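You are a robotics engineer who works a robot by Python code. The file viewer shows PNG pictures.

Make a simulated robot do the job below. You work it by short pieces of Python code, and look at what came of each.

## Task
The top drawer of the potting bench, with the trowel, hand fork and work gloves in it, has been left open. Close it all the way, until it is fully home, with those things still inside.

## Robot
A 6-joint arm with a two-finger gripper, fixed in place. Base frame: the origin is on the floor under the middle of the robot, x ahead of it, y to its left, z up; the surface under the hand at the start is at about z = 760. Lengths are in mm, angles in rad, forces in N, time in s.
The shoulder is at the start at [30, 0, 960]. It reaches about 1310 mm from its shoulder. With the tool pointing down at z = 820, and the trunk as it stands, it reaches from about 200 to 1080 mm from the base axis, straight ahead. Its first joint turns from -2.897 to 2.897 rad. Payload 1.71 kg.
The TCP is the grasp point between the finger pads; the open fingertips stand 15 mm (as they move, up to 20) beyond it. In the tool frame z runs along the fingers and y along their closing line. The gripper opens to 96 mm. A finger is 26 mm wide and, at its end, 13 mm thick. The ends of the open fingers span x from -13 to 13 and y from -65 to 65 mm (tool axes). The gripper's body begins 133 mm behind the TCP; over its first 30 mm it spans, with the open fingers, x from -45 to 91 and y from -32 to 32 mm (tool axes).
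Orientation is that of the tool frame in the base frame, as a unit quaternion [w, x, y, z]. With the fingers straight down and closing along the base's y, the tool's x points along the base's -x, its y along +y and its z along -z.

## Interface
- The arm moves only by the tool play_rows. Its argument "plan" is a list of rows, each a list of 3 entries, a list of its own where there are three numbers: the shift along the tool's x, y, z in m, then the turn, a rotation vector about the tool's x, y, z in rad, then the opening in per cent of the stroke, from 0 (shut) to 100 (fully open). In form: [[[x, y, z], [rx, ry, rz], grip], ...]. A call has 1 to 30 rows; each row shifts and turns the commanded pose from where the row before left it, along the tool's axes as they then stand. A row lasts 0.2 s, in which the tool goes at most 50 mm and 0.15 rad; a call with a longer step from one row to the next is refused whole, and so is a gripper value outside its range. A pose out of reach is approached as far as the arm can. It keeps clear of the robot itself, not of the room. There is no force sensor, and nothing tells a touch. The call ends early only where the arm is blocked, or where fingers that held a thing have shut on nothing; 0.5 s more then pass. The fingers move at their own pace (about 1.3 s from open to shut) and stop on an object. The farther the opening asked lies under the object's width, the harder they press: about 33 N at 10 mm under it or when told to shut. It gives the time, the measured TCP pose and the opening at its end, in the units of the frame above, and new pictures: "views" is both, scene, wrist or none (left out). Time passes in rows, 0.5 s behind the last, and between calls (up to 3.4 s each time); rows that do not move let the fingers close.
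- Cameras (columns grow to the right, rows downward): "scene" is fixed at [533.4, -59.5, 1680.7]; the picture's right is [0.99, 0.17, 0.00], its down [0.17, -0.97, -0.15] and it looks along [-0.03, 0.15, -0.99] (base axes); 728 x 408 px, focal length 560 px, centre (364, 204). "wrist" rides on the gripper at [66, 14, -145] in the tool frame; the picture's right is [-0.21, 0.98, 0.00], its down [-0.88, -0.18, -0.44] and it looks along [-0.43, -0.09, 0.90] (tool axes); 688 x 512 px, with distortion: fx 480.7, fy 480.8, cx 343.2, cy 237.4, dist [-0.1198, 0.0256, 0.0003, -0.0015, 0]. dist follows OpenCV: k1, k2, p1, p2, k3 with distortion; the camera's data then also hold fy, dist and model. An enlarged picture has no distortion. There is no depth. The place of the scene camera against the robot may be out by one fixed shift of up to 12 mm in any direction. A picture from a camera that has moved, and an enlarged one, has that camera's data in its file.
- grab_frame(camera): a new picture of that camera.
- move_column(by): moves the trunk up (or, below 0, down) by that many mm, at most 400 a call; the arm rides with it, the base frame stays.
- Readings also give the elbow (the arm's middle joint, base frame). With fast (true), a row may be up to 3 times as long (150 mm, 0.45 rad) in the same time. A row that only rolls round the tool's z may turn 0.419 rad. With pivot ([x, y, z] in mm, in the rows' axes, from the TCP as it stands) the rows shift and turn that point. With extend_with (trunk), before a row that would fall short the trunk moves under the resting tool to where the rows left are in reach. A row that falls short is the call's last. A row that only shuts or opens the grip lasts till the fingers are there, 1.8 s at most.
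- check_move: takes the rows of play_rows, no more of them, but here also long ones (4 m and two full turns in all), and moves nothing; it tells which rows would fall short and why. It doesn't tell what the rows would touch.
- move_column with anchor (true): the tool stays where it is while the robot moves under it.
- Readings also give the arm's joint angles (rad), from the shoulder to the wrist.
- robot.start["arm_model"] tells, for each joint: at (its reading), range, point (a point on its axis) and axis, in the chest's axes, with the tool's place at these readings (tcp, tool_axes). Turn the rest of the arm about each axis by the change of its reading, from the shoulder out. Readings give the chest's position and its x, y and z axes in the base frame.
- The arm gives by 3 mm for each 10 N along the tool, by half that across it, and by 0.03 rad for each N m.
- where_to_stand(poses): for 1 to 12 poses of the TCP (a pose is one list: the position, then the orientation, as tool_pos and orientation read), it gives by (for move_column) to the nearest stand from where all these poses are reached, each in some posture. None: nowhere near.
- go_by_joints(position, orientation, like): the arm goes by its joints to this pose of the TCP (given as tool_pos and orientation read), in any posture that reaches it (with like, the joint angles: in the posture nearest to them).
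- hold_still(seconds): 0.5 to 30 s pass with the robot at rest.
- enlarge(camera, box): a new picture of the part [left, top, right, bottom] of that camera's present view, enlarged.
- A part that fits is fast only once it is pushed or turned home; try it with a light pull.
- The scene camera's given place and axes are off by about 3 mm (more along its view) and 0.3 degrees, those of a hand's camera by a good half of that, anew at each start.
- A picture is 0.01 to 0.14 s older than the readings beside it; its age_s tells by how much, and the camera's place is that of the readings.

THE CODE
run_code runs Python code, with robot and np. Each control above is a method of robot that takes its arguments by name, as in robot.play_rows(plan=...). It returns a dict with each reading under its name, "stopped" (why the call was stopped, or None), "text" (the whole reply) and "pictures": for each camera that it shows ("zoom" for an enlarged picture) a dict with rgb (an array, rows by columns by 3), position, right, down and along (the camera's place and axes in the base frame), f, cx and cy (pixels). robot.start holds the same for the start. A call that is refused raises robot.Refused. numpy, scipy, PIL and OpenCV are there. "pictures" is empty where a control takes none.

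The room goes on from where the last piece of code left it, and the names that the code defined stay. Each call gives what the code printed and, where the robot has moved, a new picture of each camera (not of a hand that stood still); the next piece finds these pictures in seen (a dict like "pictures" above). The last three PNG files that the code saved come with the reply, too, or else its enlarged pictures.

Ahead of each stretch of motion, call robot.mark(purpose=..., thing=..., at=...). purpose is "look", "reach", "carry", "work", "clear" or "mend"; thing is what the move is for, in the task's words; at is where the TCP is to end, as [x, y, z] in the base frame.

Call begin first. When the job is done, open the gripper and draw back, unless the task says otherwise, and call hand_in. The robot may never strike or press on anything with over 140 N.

Request:
begin()

```text
The code runs in /workdir/runs/start0.
clock: 0.0
tool_pos: [538.7, 67.4, 1067.8]
orientation: [-0.002, 0.0, 1.0, 0.001]
finger_gap: 96.0
joint angles: [-0.152, -0.073, 0.0, 1.869, -0.005, 1.566, 0.152]
elbow: [-5.6, -4.5, 1457.7]
trunk travel left (down, up): [-127.0, 263.0]
chest position: [7.3, -6.8, 961.6]
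chest axes: [[1.0, -0.0001, -0.0082], [0.0002, 1.0, 0.0075], [0.0082, -0.0075, 0.9999]]
at 0 s; pictures: scene, wrist
```

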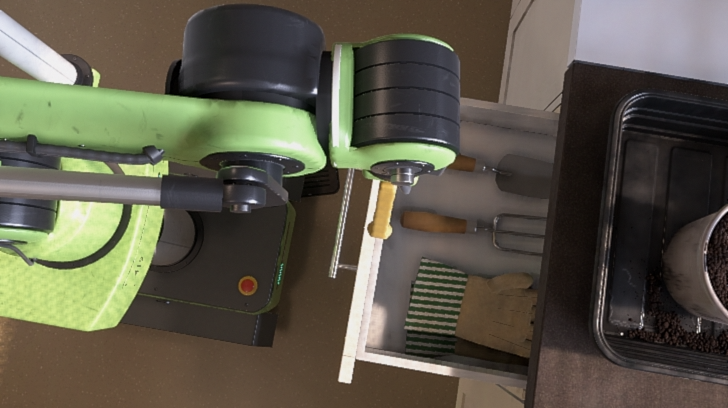

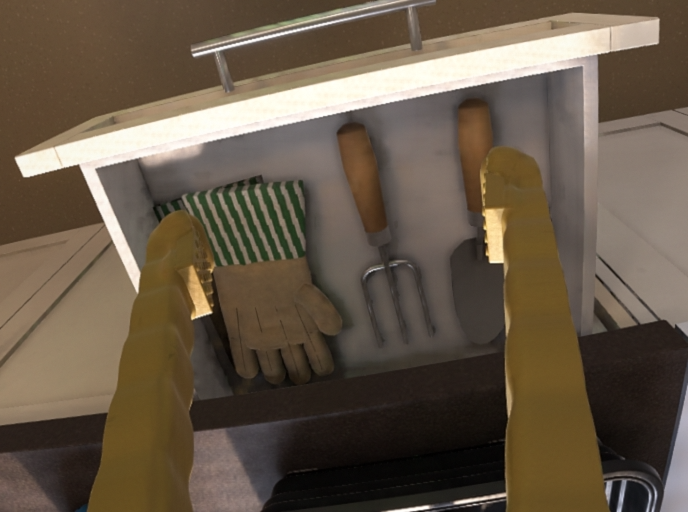

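```python
from PIL import Image
s=robot.start
print({k:v for k,v in s.items() if k not in('pictures',)})
for k,p in s['pictures'].items():
    print(k,{a:b for a,b in p.items() if a!='rgb'})
    im=Image.fromarray(p['rgb']); im.resize((im.width*2,im.height*2),Image.LANCZOS).save(k+'0.png')
```

```text
{'stopped': None, 'text': 'clock: 0.0\ntool_pos: [538.7, 67.4, 1067.8]\norientation: [-0.002, 0.0, 1.0, 0.001]\nfinger_gap: 96.0\njoint angles: [-0.152, -0.073, 0.0, 1.869, -0.005, 1.566, 0.152]\nelbow: [-5.6, -4.5, 1457.7]\ntrunk travel left (down, up): [-127.0, 263.0]\nchest position: [7.3, -6.8, 961.6]\nchest axes: [[1.0, -0.0001, -0.0082], [0.0002, 1.0, 0.0075], [0.0082, -0.0075, 0.9999]]', 'clock': 0.0, 'tool_pos': [538.7, 67.4, 1067.8], 'orientation': [-0.002, 0.0, 1.0, 0.001], 'finger_gap': 96.0, 'joint angles': [-0.152, -0.073, 0.0, 1.869, -0.005, 1.566, 0.152], 'elbow': [-5.6, -4.5, 1457.7], 'trunk travel left (down, up)': [-127.0, 263.0], 'chest position': [7.3, -6.8, 961.6], 'chest axes': [[1.0, -0.0001, -0.0082], [0.0002, 1.0, 0.0075], [0.0082, -0.0075, 0.9999]], 'arm_model': {'at': [-0.15132, -0.07243, 0.0, 1.86942, -0.00593, 1.56539, 0.15132], 'range': [[-2.86234, 2.86234], [-0.90757, 1.46608], [0.0, 0.0], [0.48869, 2.9147], [-2.86234, 2.86234], [-2.00713, 2.00713], [-3.00197, 3.00197]], 'point': [[23.6, 5.8, -179.0], [22.2, 7.2, -1.0], [10.3, 6.7, 148.3], [-17.6, 5.4, 496.6], [418.9, 70.8, 364.1], [517.7, 85.9, 364.8], [518.7, 85.1, 299.8]], 'axis': [[0.0082, -0.0075, -0.9999], [0.0, 0.0, 0.0], [0.0, 0.0, 0.0], [0.0, 0.0, 0.0], [0.9886, 0.1508, 0.0069], [-0.1507, 0.9885, -0.0146], [0.0143, -0.0126, -0.9998]], 'slides': [False, False, False, False, False, False, False], 'tcp': [521.3, 82.7, 112.9], 'tool_axes': [[-0.9999, -0.0002, -0.0143], [0.0, 0.9999, -0.0126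], [0.0143, -0.0126, -0.9998]]}}
scene {'position': array([ 533.4,  -59.5, 1680.7]), 'right': array([0.9853, 0.1707, 0.    ]), 'down': array([ 0.1687, -0.9737, -0.1533]), 'along': array([-0.0262,  0.151 , -0.9882]), 'f': 560.5, 'cx': 364.0, 'cy': 204.0, 'age_s': 0.092}
wrist {'position': array([ 473.1,   81. , 1212.3]), 'right': array([2.061e-01, 9.785e-01, 8.000e-04]), 'down': array([ 0.8778, -0.1852,  0.4419]), 'along': array([ 0.4325, -0.0903, -0.8971]), 'f': 480.7, 'cx': 343.2, 'cy': 237.4, 'fy': 480.8, 'dist': array([-0.1198,  0.0256,  0.0003, -0.0015,  0.    ]), 'model': 'radial', 'age_s': 0.101}
at 0 s; pictures: scene0.png, wrist0.png
```

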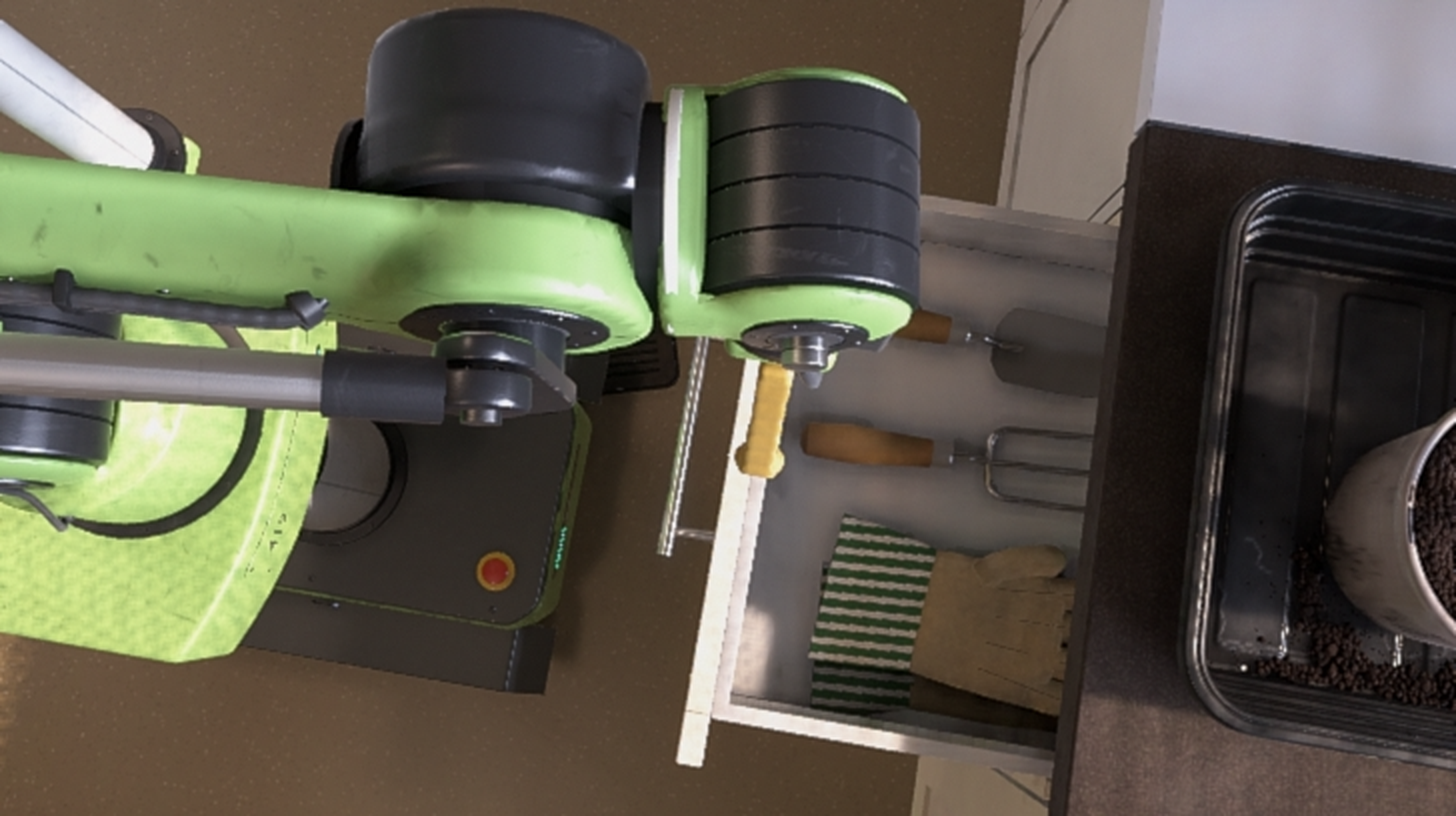

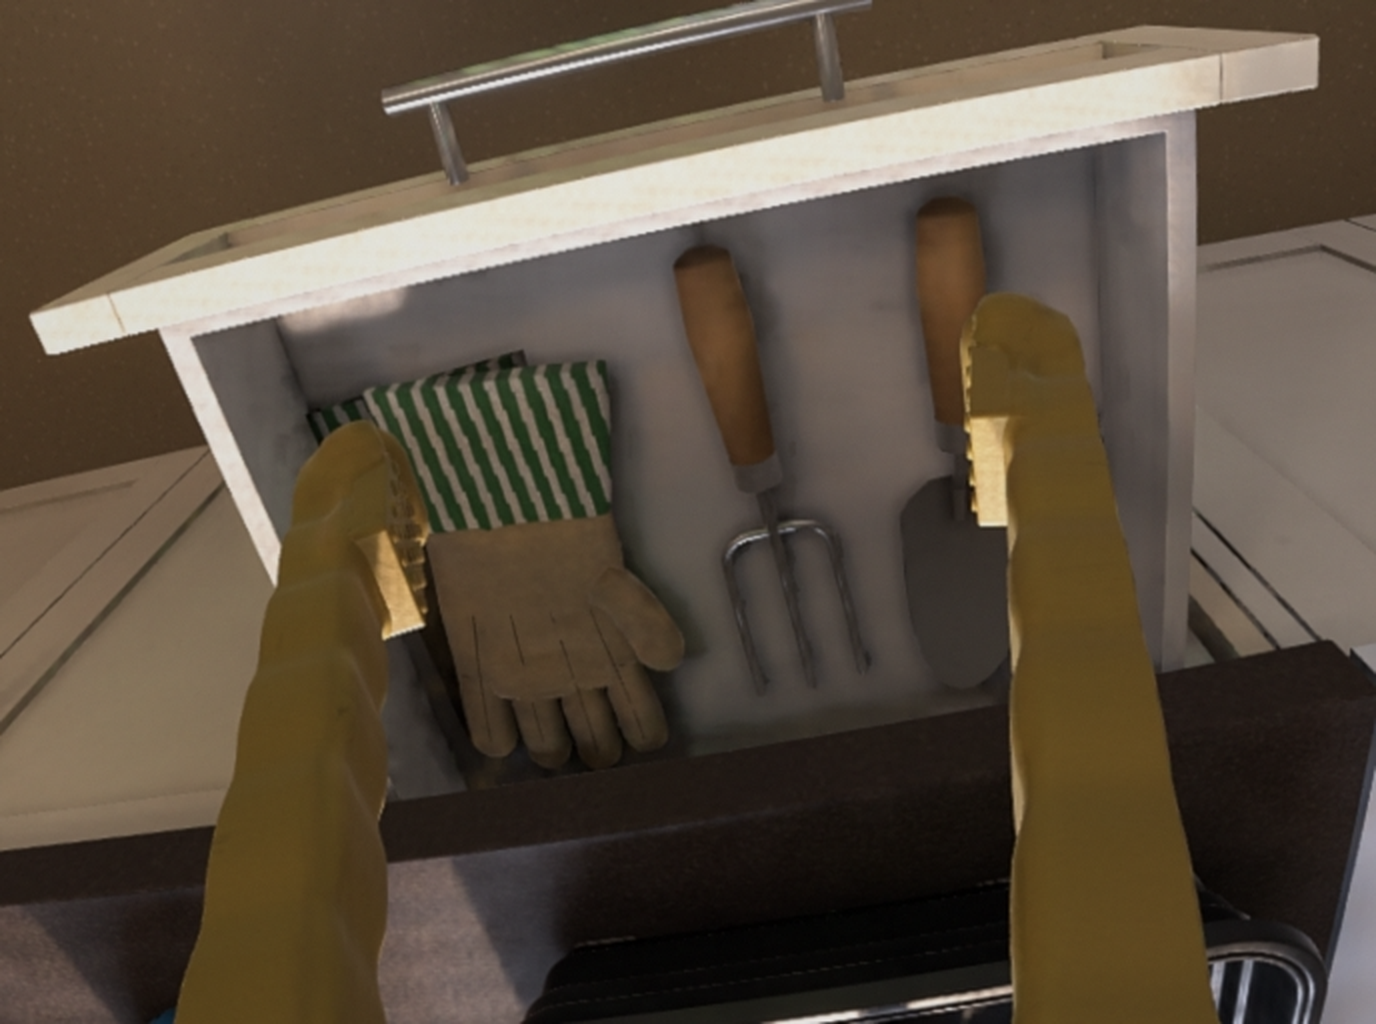

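```python
import cv2
P0=s['pictures']
def ray(p,u,v):
    if 'dist' in p and p['dist'] is not None:
        K=np.array([[p['f'],0,p['cx']],[0,p.get('fy',p['f']),p['cy']],[0,0,1]])
        xy=cv2.undistortPoints(np.array([[[u,v]]],float),K,np.array(p['dist'],float))[0,0]
    else: xy=[(u-p['cx'])/p['f'],(v-p['cy'])/p['f']]
    d=np.array(p['right'])*xy[0]+np.array(p['down'])*xy[1]+np.array(p['along'])
    return np.array(p['position'],float),d/np.linalg.norm(d)
def tri(*rs):
    A=np.zeros((3,3));b=np.zeros(3)
    for o,d in rs:
        M=np.eye(3)-np.outer(d,d);A+=M;b+=M@o
    x=np.linalg.solve(A,b)
    return x.round(1),[round(float(np.linalg.norm(np.cross(x-o,d))),1) for o,d in rs]
def atz(r,z):
    o,d=r; return (o+d*(z-o[2])/d[2]).round(1)
def proj(p,X):
    d=np.array(X,float)-p['position']; c=np.array([d@p['right'],d@p['down'],d@p['along']])
    if 'dist' in p and p['dist'] is not None:
        K=np.array([[p['f'],0,p['cx']],[0,p.get('fy',p['f']),p['cy']],[0,0,1]])
        return cv2.projectPoints(c[None],np.zeros(3),np.zeros(3),K,np.array(p['dist'],float))[0].ravel()
    return np.array([p['cx']+p['f']*c[0]/c[2],p['cy']+p['f']*c[1]/c[2]])
S=lambda u,v:ray(P0['scene'],u/2,v/2)
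W=lambda u,v:ray(P0['wrist'],u/2,v/2)
for n,a,b in [('front corner outer',(677,763),(29,316)),('front corner inner',(702,767),(49,355)),('handle end',(665,554),(386,102)),('post base',(712,538),(458,182)),('top corner',(1146,121),(1376,690)),('top corner low',(1130,146),(1330,641)),('fork butt',(804,438),(700,250)),('box inner corner',(729,706),(191,337)),('cuff',(846,515),(606,360))]:
    print(n,tri(S(*a),W(*b)))
z1=robot.enlarge(camera='scene',box=[310,230,430,400])
z2=robot.enlarge(camera='scene',box=[470,0,610,130])
z3=robot.enlarge(camera='wrist',box=[540,90,688,380])
for z in (z1,z2,z3): print({a:(b if a!='rgb' else b.shape) for a,b in z['pictures']['zoom'].items()})
```

```text
front corner outer (array([ 519.2, -189. ,  868.6]), [0.4, 0.4])
front corner inner (array([ 536.4, -188.9,  867.7]), [0.9, 0.9])
handle end (array([480.2, -46.9, 796.3]), [1.0, 1.0])
post base (array([516.4, -27.7, 796.8]), [1.3, 1.3])
top corner (array([773.5, 313.7, 916.5]), [0.4, 0.4])
top corner low (array([774.7, 312.1, 880.4]), [2.0, 2.0])
fork butt (array([575. ,  66.4, 766.1]), [0.1, 0.1])
box inner corner (array([ 549.1, -148.3,  833.8]), [0.3, 0.3])
cuff (array([619.1,  10.1, 764.7]), [0.2, 0.2])
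{'position': array([ 533.4,  -59.5, 1680.7]), 'right': array([0.9853, 0.1707, 0.    ]), 'down': array([ 0.1687, -0.9737, -0.1533]), 'along': array([-0.0262,  0.151 , -0.9882]), 'f': 1345.2, 'cx': 349.6, 'cy': -62.4, 'age_s': 0.092, 'rgb': (408, 728, 3)}
{'position': array([ 533.4,  -59.5, 1680.7]), 'right': array([0.9853, 0.1707, 0.    ]), 'down': array([ 0.1687, -0.9737, -0.1533]), 'along': array([-0.0262,  0.151 , -0.9882]), 'f': 1759.1, 'cx': -188.4, 'cy': 640.2, 'age_s': 0.092, 'rgb': (408, 728, 3)}
{'position': array([ 473.1,   81. , 1212.3]), 'right': array([2.061e-01, 9.785e-01, 8.000e-04]), 'down': array([ 0.8778, -0.1852,  0.4419]), 'along': array([ 0.4325, -0.0903, -0.8971]), 'f': 782.1, 'cx': 10.7, 'cy': 259.3, 'age_s': 0.101, 'rgb': (510, 688, 3)}
at 0 s; pictures: 002_zoom.png, 003_zoom.png, 004_zoom.png
```

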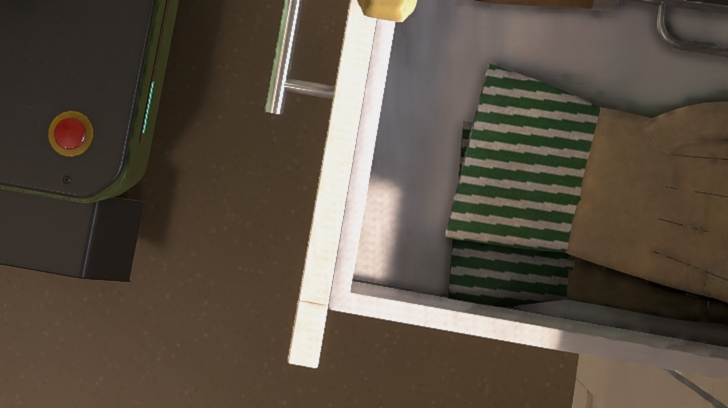

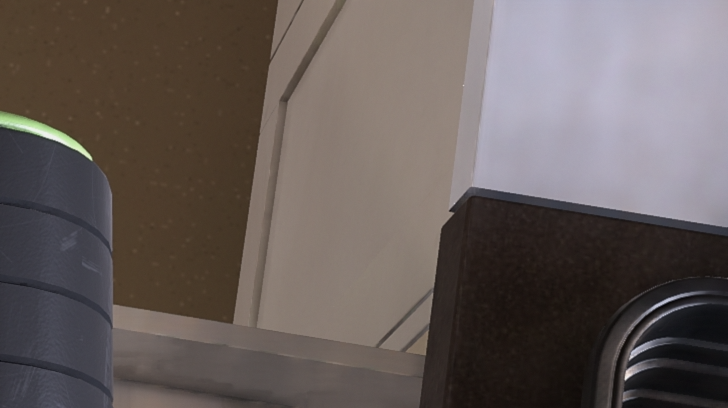

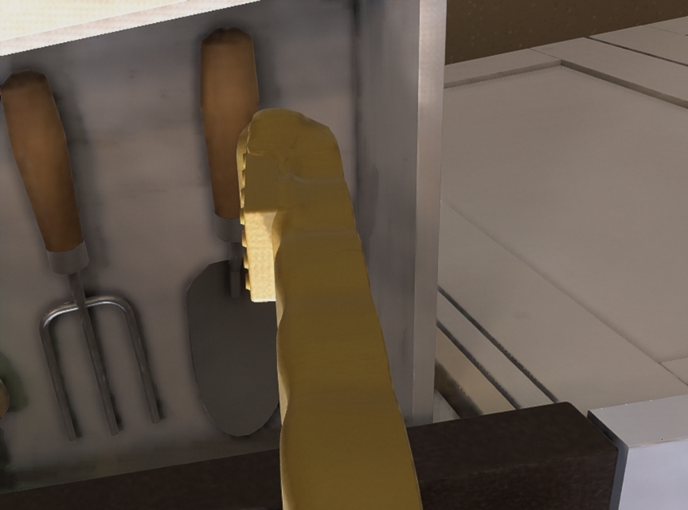

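```python
print('front L outer',atz(W(1318,35),868),'inner',atz(W(1319,87),868))
print('front R outer',atz(W(29,316),868),'inner',atz(W(49,355),868))
print('handle L',atz(W(870,2),796),'R',atz(W(386,102),796))
print('postL',atz(W(833,98),796),atz(W(823,15),796),'postR',atz(W(458,182),796),atz(W(438,105),796))
for uv in [(0,907),(200,886),(390,862),(1010,753),(1370,690)]: print('top edge',atz(W(*uv),916))
for uv in [(0,850),(200,826),(390,801),(1005,703),(1330,641)]: print('low edge',atz(W(*uv),880))
for uv in [(1146,121),(1068,815)]: print('top edge S',atz(S(*uv),916))
for uv in [(1196,112),(1186,668),(160,331),(275,585)]: print('box side',atz(W(*uv),834))
for uv in [(714,718),(1054,772),(922,196),(1118,227)]: print('box side S',atz(S(*uv),834))
for z in (60,80,100,120,150):
  print(z,'door bottom',atz(W(1200,247),z),atz(W(1340,220),z),atz(W(0,490),z),atz(W(205,447),z),atz(S(998,205),z),atz(S(1023,0),z),atz(S(916,760),z))
for z in (700,720,730):print(atz(W(1148,26),z),atz(W(195,234),z))
z3=robot.enlarge(camera='wrist',box=[580,250,688,350])
z3=robot.enlarge(camera='wrist',box=[0,200,160,450])
z3=robot.enlarge(camera='wrist',box=[170,0,460,130])
```

```text
front L outer [517.5 297.1 868. ] inner [535.3 298.  868. ]
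front R outer [ 518.8 -189.5  868. ] inner [ 535.4 -189.   868. ]
handle L [482.9 154.5 796. ] R [479.2 -47.3 796. ]
postL [516.9 134.  796. ] [484.2 135.1 796. ] postR [517.6 -27.4 796. ] [485.4 -26.3 796. ]
top edge [ 777.8 -326.8  916. ]
top edge [ 777.6 -213.4  916. ]
top edge [ 776.6 -117.2  916. ]
top edge [768.7 155.6 916. ]
top edge [773.3 310.9 916. ]
low edge [ 773.7 -349.6  880. ]
low edge [ 773.6 -228.4  880. ]
low edge [ 773.5 -126.   880. ]
low edge [774.  163.6 880. ]
low edge [774.9 314.5 880. ]
top edge S [773.5 314.4 916. ]
top edge S [ 778.  -169.9  916. ]
box side [543.  268.5 834. ]
box side [815.2 269.4 834. ]
box side [ 543.2 -160.7  834. ]
box side [ 672.2 -160.5  834. ]
box side S [ 540.1 -158.4  834. ]
box side S [ 790.4 -153.7  834. ]
box side S [632.6 262.4 834. ]
box side S [787.7 263.6 834. ]
60 door bottom [851.4 656.4  60. ] [849.1 842.7  60. ] [ 849.8 -998.5   60. ] [ 852.9 -663.9   60. ] [838.1 562.2  60. ] [831.8 897.   60. ] [ 833.7 -256.7   60. ]
80 door bottom [844.8 646.4  80. ] [842.6 829.5  80. ] [ 843.2 -979.7   80. ] [ 846.3 -651.    80. ] [834.3 554.6  80. ] [828.1 885.2  80. ] [ 830.  -254.3   80. ]
100 door bottom [838.2 636.4 100. ] [836.1 816.2 100. ] [ 836.7 -961.   100. ] [ 839.7 -638.1  100. ] [830.6 546.9 100. ] [824.5 873.4 100. ] [ 826.3 -251.9  100. ]
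120 door bottom [831.7 626.4 120. ] [829.6 803.  120. ] [ 830.2 -942.3  120. ] [ 833.1 -625.1  120. ] [826.8 539.2 120. ] [820.8 861.6 120. ] [ 822.6 -249.4  120. ]
150 door bottom [821.8 611.4 150. ] [819.8 783.2 150. ] [ 820.4 -914.2  150. ] [ 823.2 -605.7  150. ] [821.2 527.7 150. ] [815.3 843.9 150. ] [ 817.  -245.8  150. ]
[520.6 310.5 700. ] [ 521.1 -202.9  700. ]
[518.8 301.5 720. ] [ 519.2 -191.8  720. ]
[517.8 297.1 730. ] [ 518.2 -186.3  730. ]
at 0 s; pictures: 005_zoom.png, 006_zoom.png, 007_zoom.png
```

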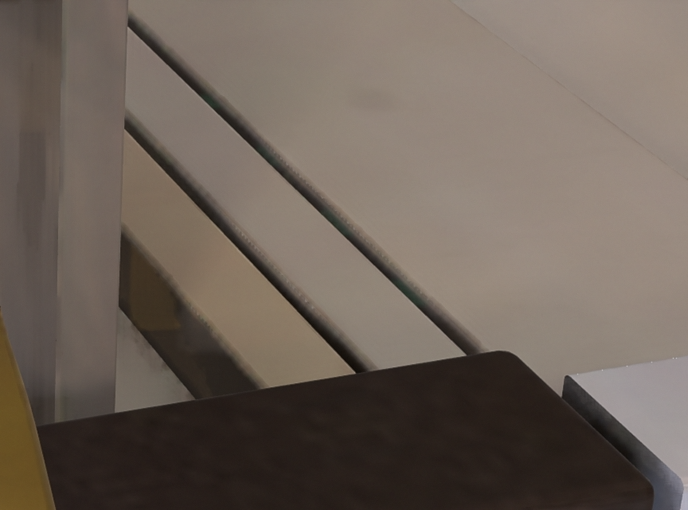

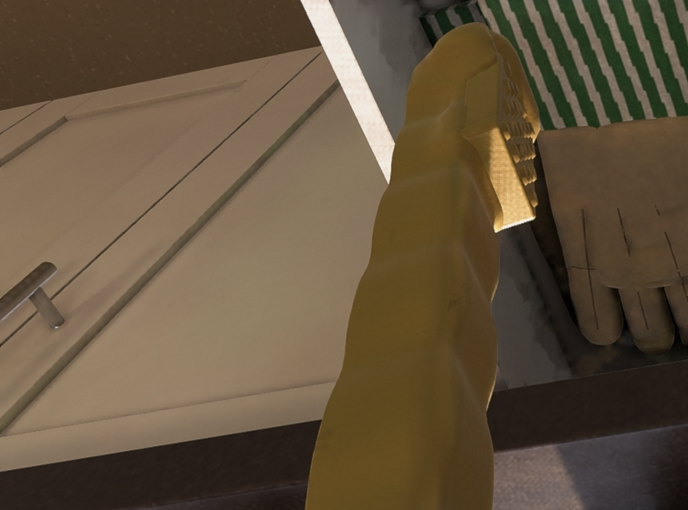

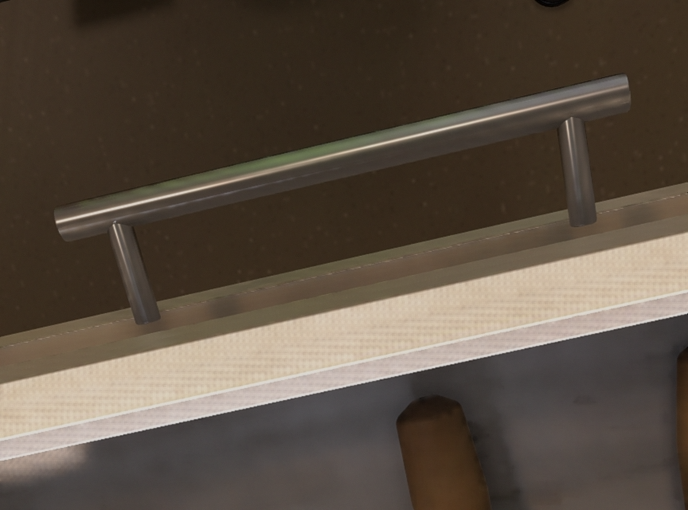

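```python
from scipy.spatial.transform import Rotation as R, Slerp
def Rq(q): return R.from_quat([q[1],q[2],q[3],q[0]])
def qR(r): x=r.as_quat(); return [x[3],x[0],x[1],x[2]]
def pitch(deg):
    t=np.radians(deg); return R.from_matrix(np.array([[-np.cos(t),0,-np.sin(t)],[0,1,0],[np.sin(t),0,-np.cos(t)]]).T)
def rows(p,r,poses,g=100):
    out=[];p=np.array(p,float)
    for P,Q in poses:
        out.append([(r.inv().apply(np.array(P)-p)/1000).tolist(),(r.inv()*Q).as_rotvec().tolist(),g]);p=np.array(P,float);r=Q
    return out
ease=lambda t:t*t*(3-2*t)
p0=np.array(s['tool_pos']);r0=Rq(s['orientation']);RP=pitch(30)
pre=np.array([445,54,794.]);c=np.array([425,56,930.])
sl=Slerp([0,1],R.concatenate([r0,RP]))
N=12
app=[]
for i in range(1,N+1):
    t=ease(i/N); app.append(((1-t)**2*p0+2*t*(1-t)*c+t*t*pre,sl(t)))
for a in app: print(a[0].round(0))
print(robot.check_move(plan=rows(p0,r0,app+[([x,54,794],RP) for x in range(480,800,40)]))['text'])
print('thumb',tri(S(1062,562),W(668,666)),'cuff2',tri(S(809,657),W(364,391)),'cuff end',tri(S(935,549),W(611,515)))
```

```text
[ 534.   67. 1062.]
[ 523.   66. 1047.]
[ 506.   64. 1025.]
[489.  62. 996.]
[472.  60. 964.]
[458.  58. 930.]
[449.  57. 897.]
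[444.  56. 865.]
[442.  55. 837.]
[443.  54. 814.]
[444.  54. 799.]
[445.  54. 794.]
every row is in reach
thumb (array([792.5,   2.3, 783.3]), [1.5, 1.5]) cuff2 (array([ 605.5, -106.6,  779.3]), [0.7, 0.7]) cuff end (array([691.5,  -4.9, 786.7]), [1.6, 1.6])
at 0 s; pictures: scene, wrist
```

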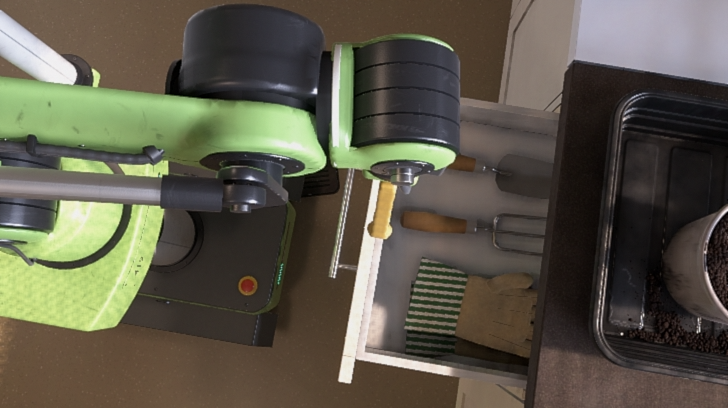

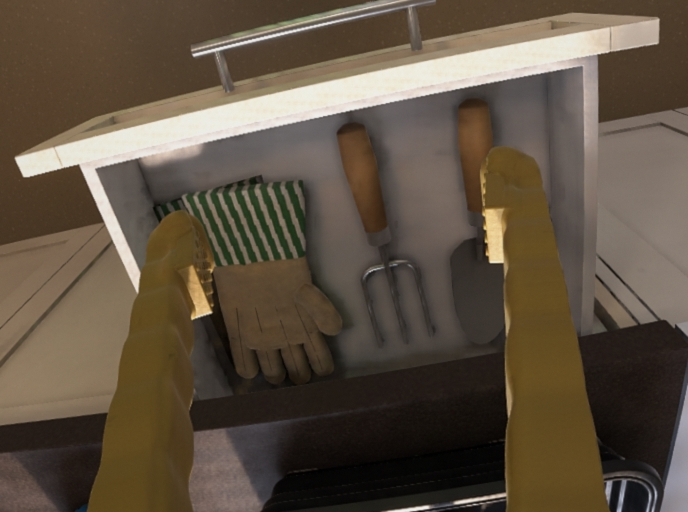

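```python
robot.mark(purpose='reach',thing='handle of the top drawer',at=pre.tolist())
r1=robot.play_rows(plan=rows(p0,r0,app),views='both')
print(r1['text']);P1=r1['pictures']
def save2(p,n):
    im=Image.fromarray(p['rgb']); im.resize((im.width*2,im.height*2),Image.LANCZOS).save(n)
save2(P1['wrist'],'w1.png')
for X in ([480,-47,796],[482,154,796],[518,54,868],[518,54,726]): print(X,proj(P1['wrist'],X)*2)
```

```text
clock: 2.9
tool_pos: [444.0, 53.7, 795.1]
orientation: [0.259, -0.002, 0.966, 0.002]
finger_gap: 96.0
joint angles: [-0.208, 0.122, 0.0, 2.859, -0.122, 1.054, 0.236]
elbow: [88.0, 14.2, 1453.5]
joints allow a turn about the tool's z of: [2.793, -3.142]
trunk travel left (down, up): [-127.0, 263.0]
chest position: [4.7, -5.8, 961.2]
chest axes: [[1.0, 0.0001, -0.0054], [-0.0001, 1.0, 0.0068], [0.0054, -0.0068, 1.0]]
[480, -47, 796] [242.74411751 644.55109424]
[482, 154, 796] [1219.4970902   472.25501444]
[518, 54, 868] [790.65783677 977.48347831]
[518, 54, 726] [705.43287671 399.4684733 ]
at 3 s; pictures: scene, wrist, w1.png
```

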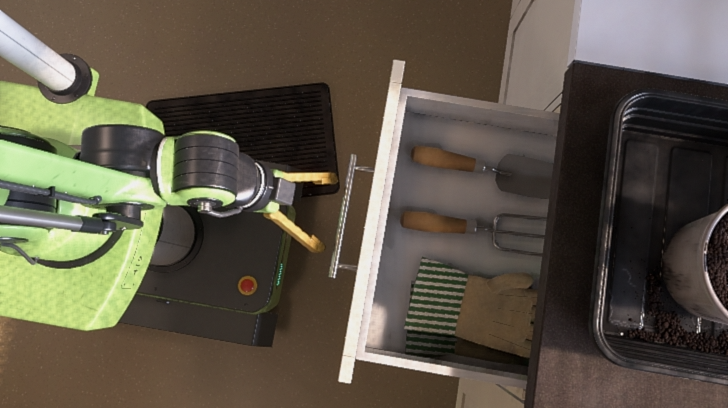

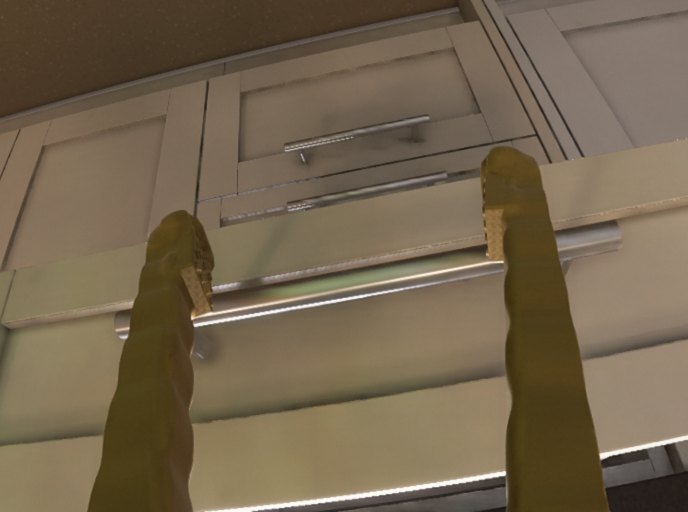

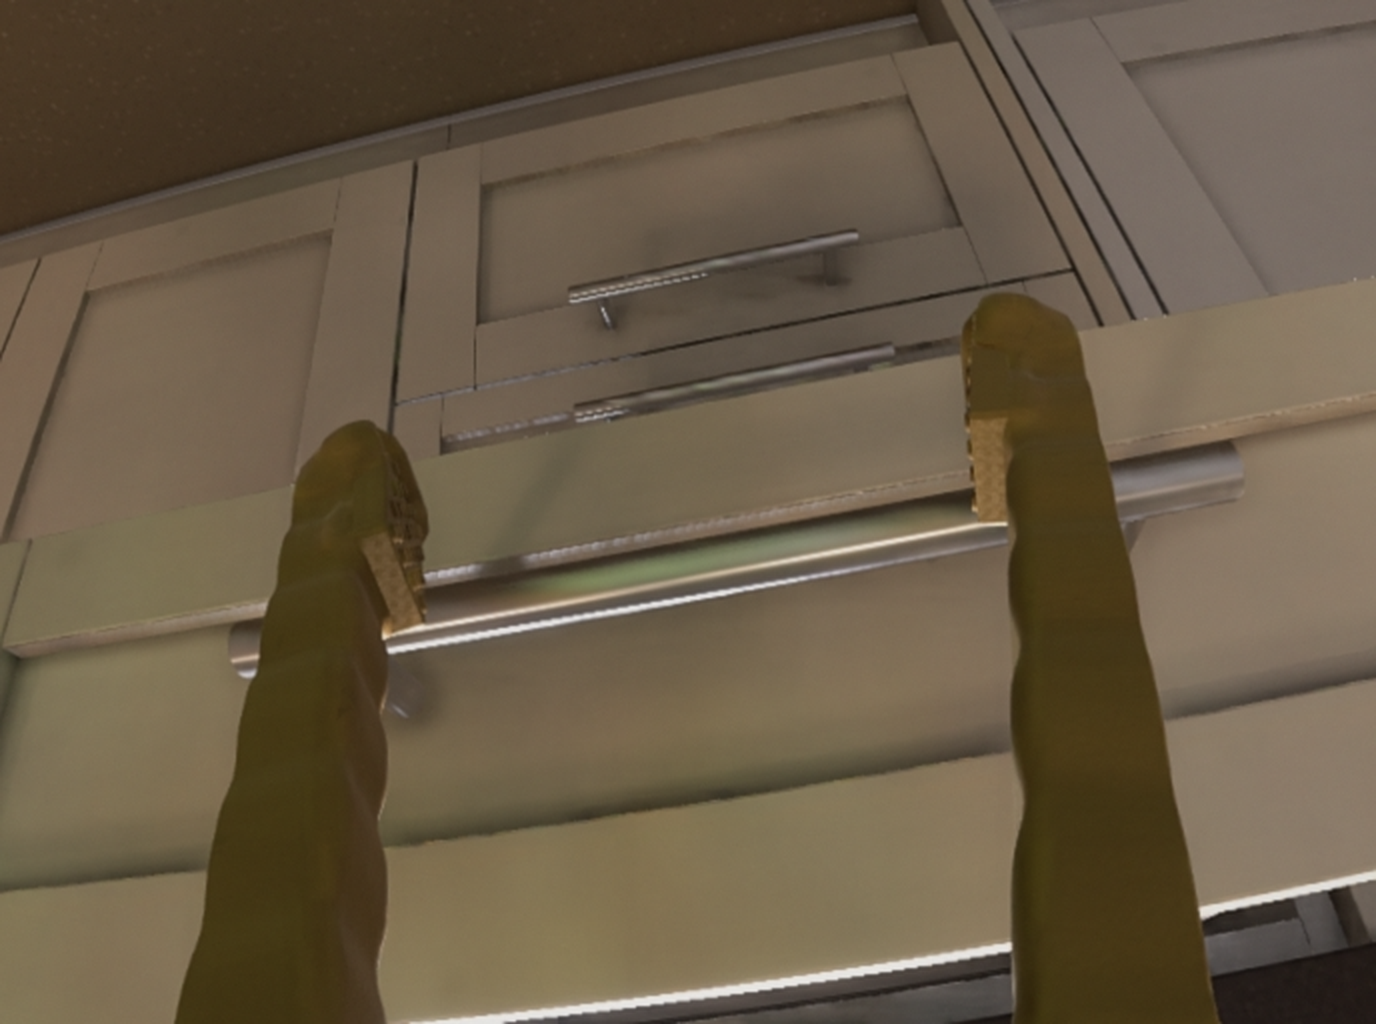

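```python
W1=lambda u,v:ray(P1['wrist'],u/2,v/2)
def aty(r,y):
    o,d=r; return (o+d*(y-o[1])/d[1]).round(1)
def atx(r,x):
    o,d=r; return (o+d*(x-o[0])/d[0]).round(1)
print('handle R',tri(W(386,102),W1(240,651),S(665,554)),'L',tri(W(870,2),W1(1235,469),S(707,310)))
print('left door panel corner',tri(W(1322,246),W1(1121,63)),tri(W(1322,246),W1(1121,63),ray(z2['pictures']['zoom'],280,98)))
print('right door panel corner',tri(W(135,481),W1(332,230)))
print('right door corner',tri(W(205,447),W1(415,161)))
print('lower drawer corners',aty(W1(396,403),-190),aty(W1(1073,269),298),aty(W1(417,161),-189),aty(W1(958,41),297))
print('lower handle',aty(W1(570,295),-47.5),aty(W1(858,237),156))
print(atx(W1(1200,908),518),atx(W1(700,980),518))
for x in (795,800,805,810,820): print(x,atx(W1(396,403),x),atx(W1(1073,269),x),atx(W1(417,161),x),atx(W1(958,41),x),atx(W1(570,295),x-37),atx(W1(858,237),x-37))
```

```text
handle R (array([480.1, -47. , 797.4]), [0.9, 0.4, 1.1]) L (array([480.7, 154.1, 796.7]), [2.1, 2.2, 2.6])
left door panel corner (array([662.9, 382.5, 530.4]), [117.5, 117.5]) (array([752.9, 508.2, 407.3]), [75.6, 167.7, 94.6])
right door panel corner (array([ 568.6, -150.4,  707. ]), [131.4, 131.4])
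right door corner (array([538.4, -95.8, 735.2]), [130.6, 130.6])
lower drawer corners [ 821.7 -190.   433.4] [816.  298.  438.7] [ 815.5 -189.   160.4] [815.  297.  155.9]
lower handle [787.2 -47.5 398. ] [783.3 156.  402.6]
[518.  133.1 868.2] [518.   36.4 866.2]
795 [ 795.  -176.4  457.3] [795.  288.3 457.4] [ 795.  -178.5  190.2] [795.  287.8 185.1] [758.  -40.4 428.2] [758.  151.2 428.8]
800 [ 800.  -179.   452.8] [800.  290.6 452.9] [ 800. -181.  183.] [800.  290.1 177.8] [763.  -41.6 423. ] [763.  152.2 423.6]
805 [ 805.  -181.5  448.3] [805.  292.9 448.5] [ 805.  -183.6  175.7] [805.  292.4 170.5] [768.  -42.8 417.9] [768.  153.1 418.4]
810 [ 810.  -184.1  443.9] [810.  295.2 444. ] [ 810.  -186.2  168.4] [810.  294.7 163.1] [773.  -44.  412.7] [773.  154.1 413.3]
820 [ 820.  -189.2  434.9] [820.  299.8 435.1] [ 820.  -191.3  153.9] [820.  299.3 148.5] [783.  -46.5 402.3] [783.  155.9 402.9]
at 3 s; pictures: none, as the robot has not moved
```

```python
steps=[5,7,8,10,14,18,22,24,24,24,24,24,22,20,17,13,9,4]
xs=445+np.cumsum(steps);print(xs)
robot.mark(purpose='work',thing='top drawer',at=[float(xs[-1]),54,794])
r2=robot.play_rows(plan=rows(pre,RP,[([x,54,794],RP) for x in xs]),views='both')
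print(r2['text']);P2=r2['pictures'];save2(P2['wrist'],'w2.png')
```

```text
[450 457 465 475 489 507 529 553 577 601 625 649 671 691 708 721 730 734]
clock: 7.0
tool_pos: [732.7, 55.2, 795.5]
orientation: [0.261, 0.0, 0.965, 0.0]
finger_gap: 96.0
joint angles: [-0.112, 0.464, 0.0, 2.576, -0.073, 1.038, 0.129]
elbow: [253.5, 22.6, 1405.8]
joints allow a turn about the tool's z of: [2.793, -3.142]
trunk travel left (down, up): [-127.0, 263.0]
chest position: [8.9, -6.5, 961.4]
chest axes: [[1.0, 0.0001, -0.0097], [0.0, 1.0, 0.008], [0.0097, -0.008, 0.9999]]
at 7 s; pictures: scene, wrist, w2.png
```

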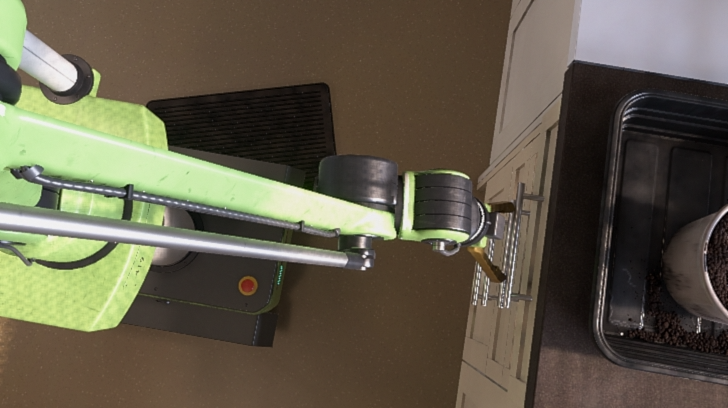

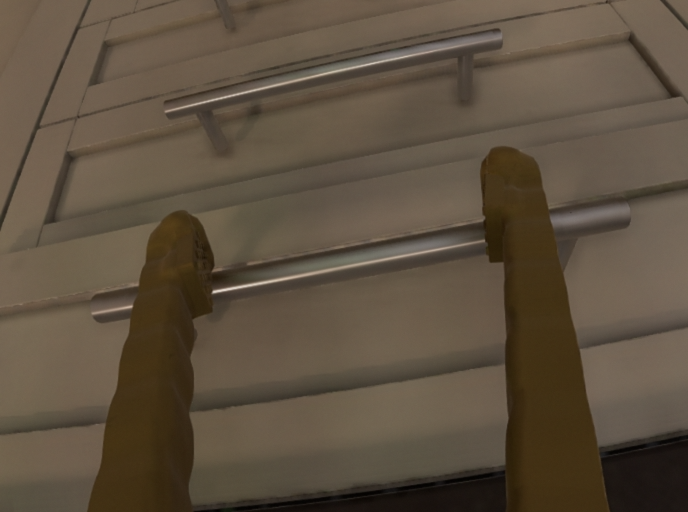

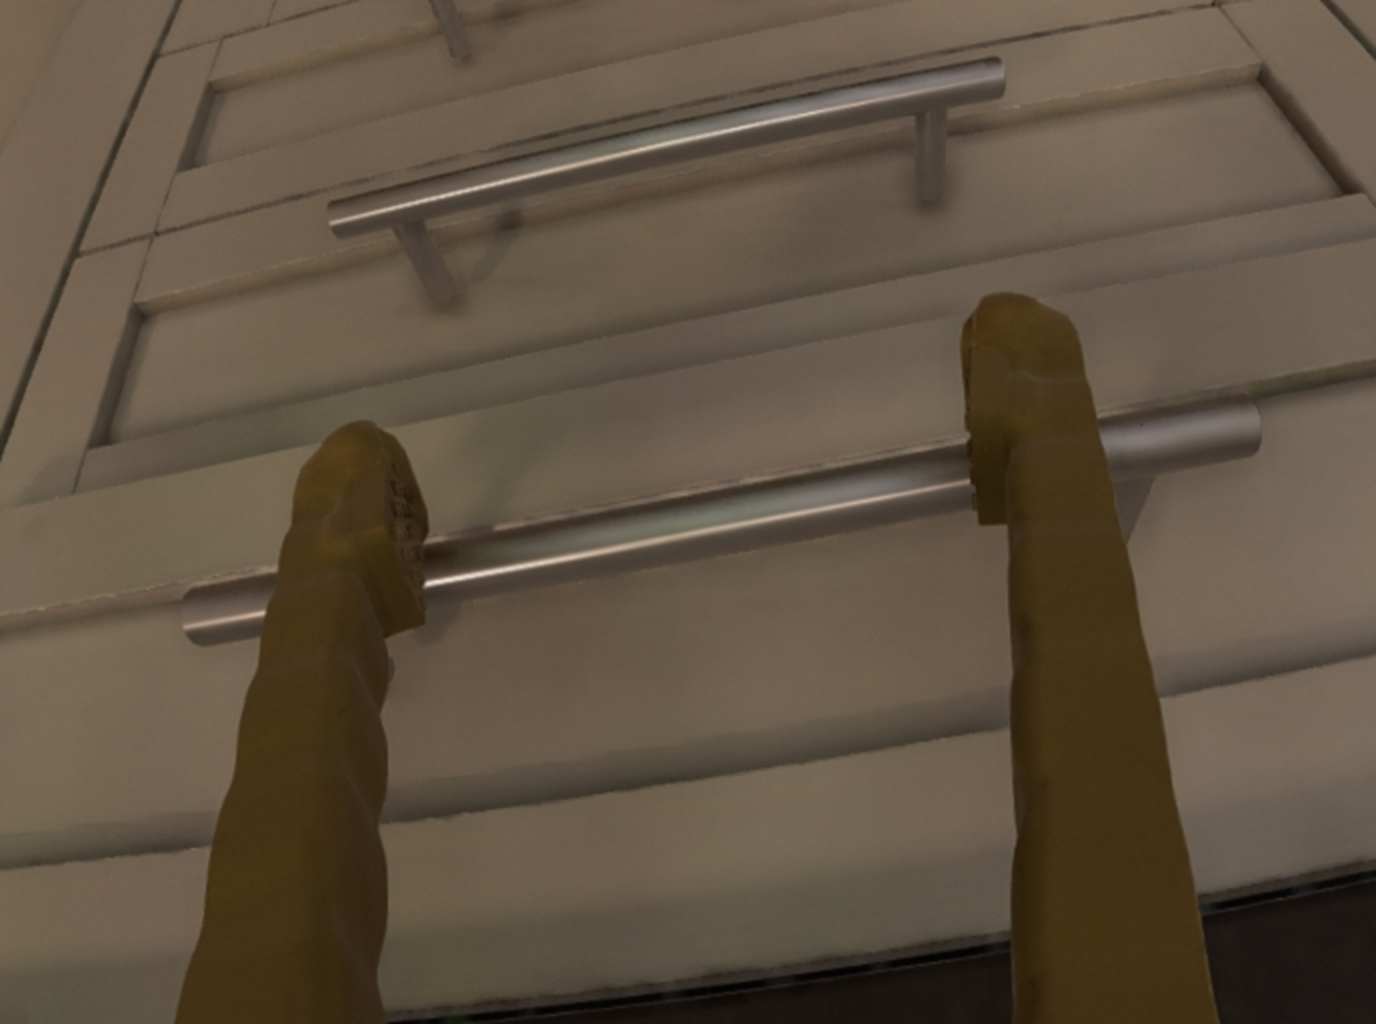

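```python
W2=lambda u,v:ray(P2['wrist'],u/2,v/2)
def bar(ra,rb,L=201.1):
    # bar along y, known length
    o=ra[0];a=ra[1];b=rb[1]
    t=np.linalg.lstsq(np.c_[-a,b],np.array([0,L,0]),rcond=None)[0]
    return (o+a*t[0]).round(1),(o+b*t[1]).round(1)
print('top @1',bar(W1(240,651),W1(1235,469)))
print('top',bar(W2(192,618),W2(1253,425)))
print('second',bar(W2(334,220),W2(1001,76)))
print('corner',tri(W1(396,403),W2(159,56)),tri(W1(442,397),W2(222,39)))
zz=robot.enlarge(camera='scene',box=[440,170,570,320])['pictures']['zoom']
save2(zz,'z.png')
```

```text
top @1 (array([478.1, -46.1, 798.4]), array([477.9, 155. , 798.2]))
top (array([750.8, -47.1, 800.4]), array([751. , 154. , 800.9]))
second (array([777.7, -47. , 655.7]), array([777.9, 154.1, 655.8]))
corner (array([ 817.9, -189.1,  437.5]), [1.3, 1.3]) (array([ 816.9, -153. ,  441.5]), [0.9, 0.9])
at 7 s; pictures: z.png
```

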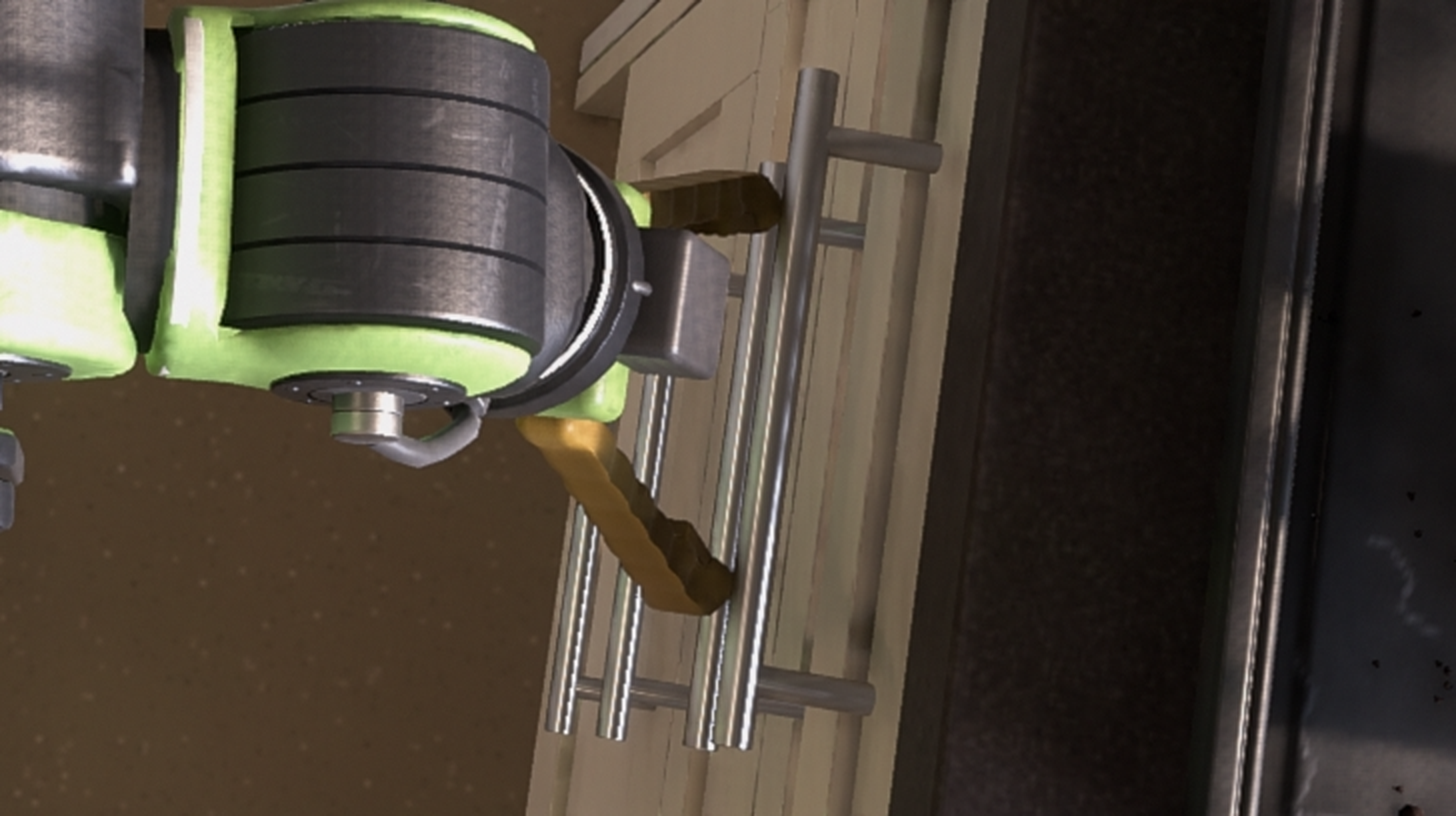

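```python
xs2=[739,746,753,758,762,764,765]
robot.mark(purpose='work',thing='top drawer',at=[765,54,794])
r3=robot.play_rows(plan=rows([734,54,794],RP,[([x,54,794],RP) for x in xs2]),views='both')
print(r3['text']);P3=r3['pictures'];save2(P3['wrist'],'w3.png')
zz3=robot.enlarge(camera='scene',box=[440,170,570,320])['pictures']['zoom']
save2(zz3,'z3.png')
```

```text
clock: 8.7
tool_pos: [758.9, 54.4, 795.8]
orientation: [0.257, 0.001, 0.966, 0.0]
finger_gap: 96.0
joint angles: [-0.101, 0.501, 0.0, 2.543, -0.066, 1.047, 0.119]
elbow: [269.9, 24.7, 1397.7]
joints allow a turn about the tool's z of: [2.793, -2.967]
trunk travel left (down, up): [-127.0, 263.0]
chest position: [5.8, -6.6, 961.6]
chest axes: [[1.0, 0.0001, -0.0071], [0.0, 1.0, 0.0075], [0.0071, -0.0075, 0.9999]]
at 9 s; pictures: scene, wrist, w3.png, z3.png
```

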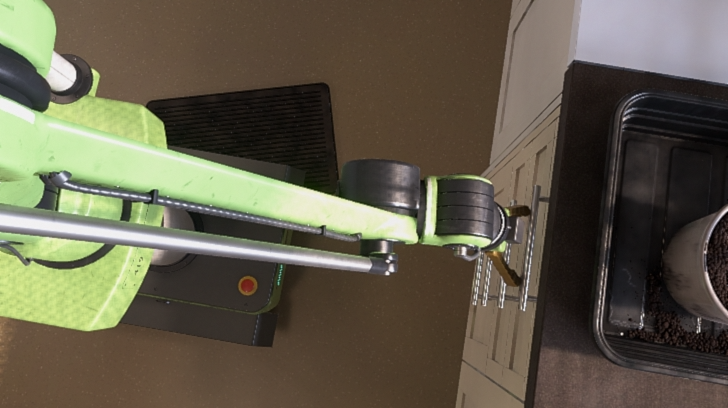

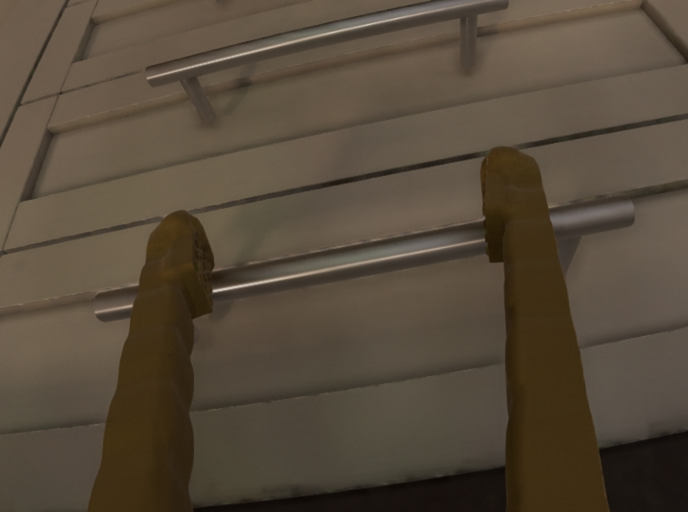

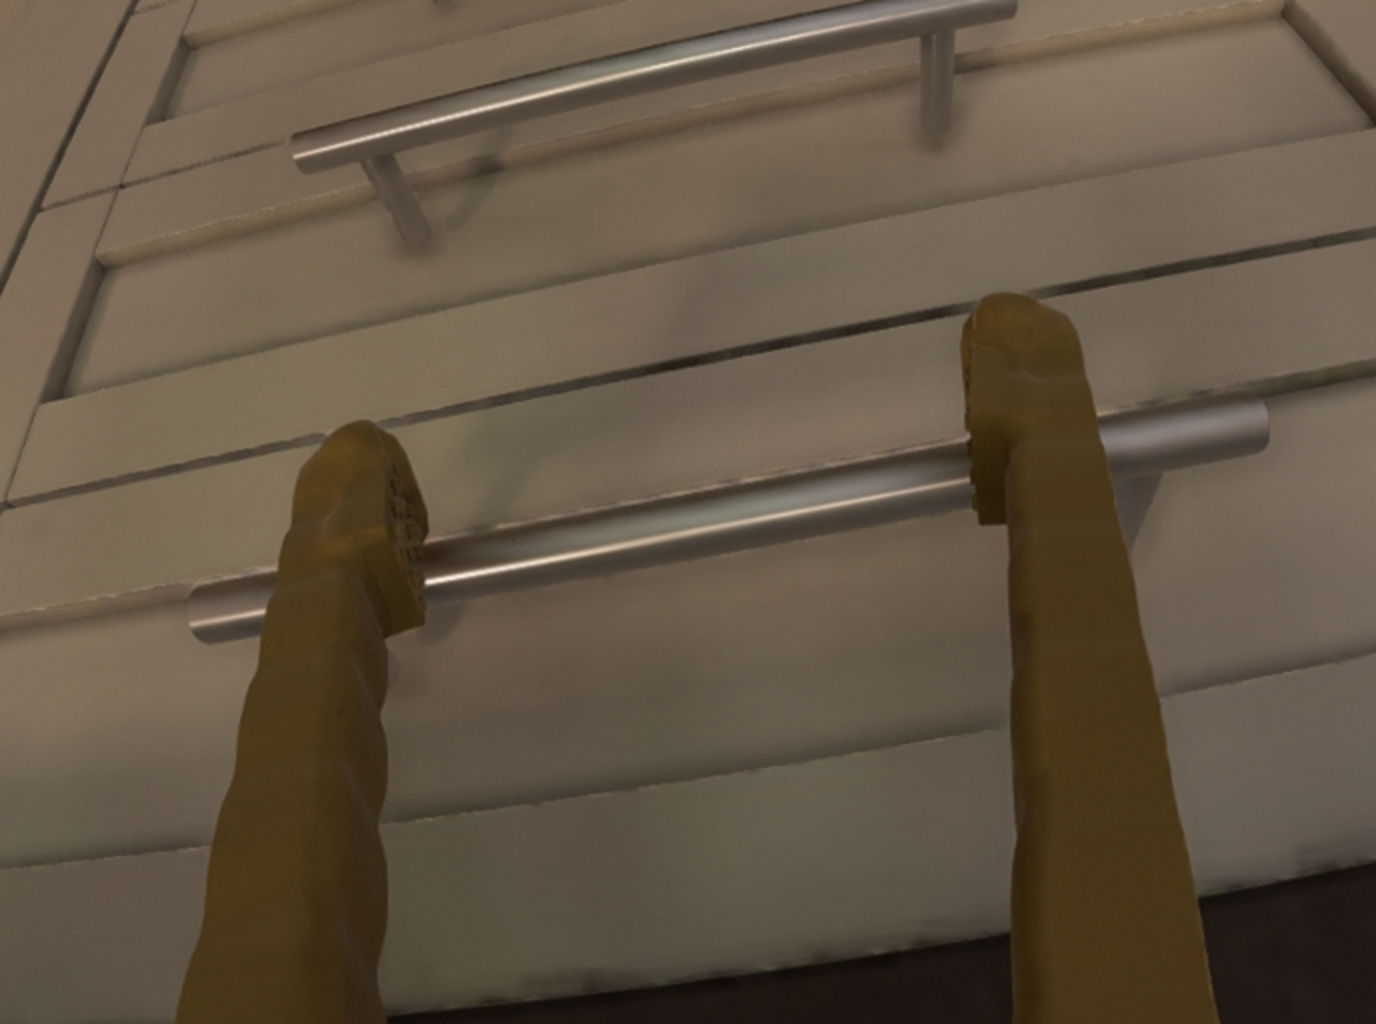

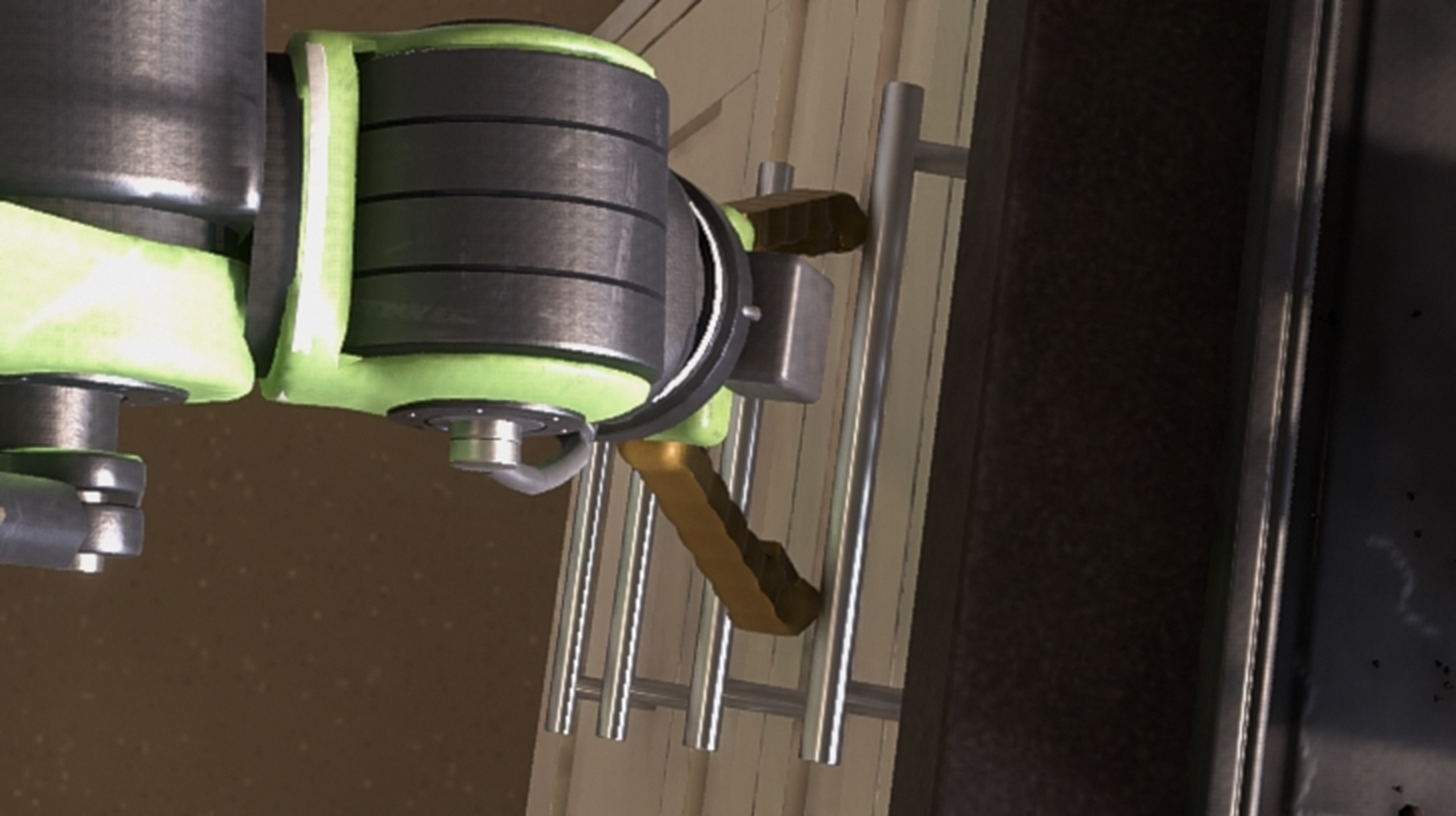

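```python
W3=lambda u,v:ray(P3['wrist'],u/2,v/2)
print('top',bar(W3(198,616),W3(1262,422)))
print('second',bar(W3(297,154),W3(1013,-3)))
a=atz(ray(zz,735/2,748/2),799);b=atz(ray(zz3,820/2,763/2),799);c2=atz(ray(zz3,699/2,749/2),654)
print(a,b,c2)
e=robot.enlarge(camera='wrist',box=[0,180,140,320])
e=robot.enlarge(camera='scene',box=[470,310,560,400])
e=robot.enlarge(camera='scene',box=[490,100,580,190])
```

```text
top (array([776.8, -44.8, 798.3]), array([776.8, 156.3, 798.4]))
second (array([777.6, -45.3, 654. ]), array([777.8, 155.8, 654.1]))
[754.6 -46.9 799. ] [779.  -46.9 799. ] [779.3 -47.2 654. ]
at 9 s; pictures: 018_zoom.png, 019_zoom.png, 020_zoom.png
```

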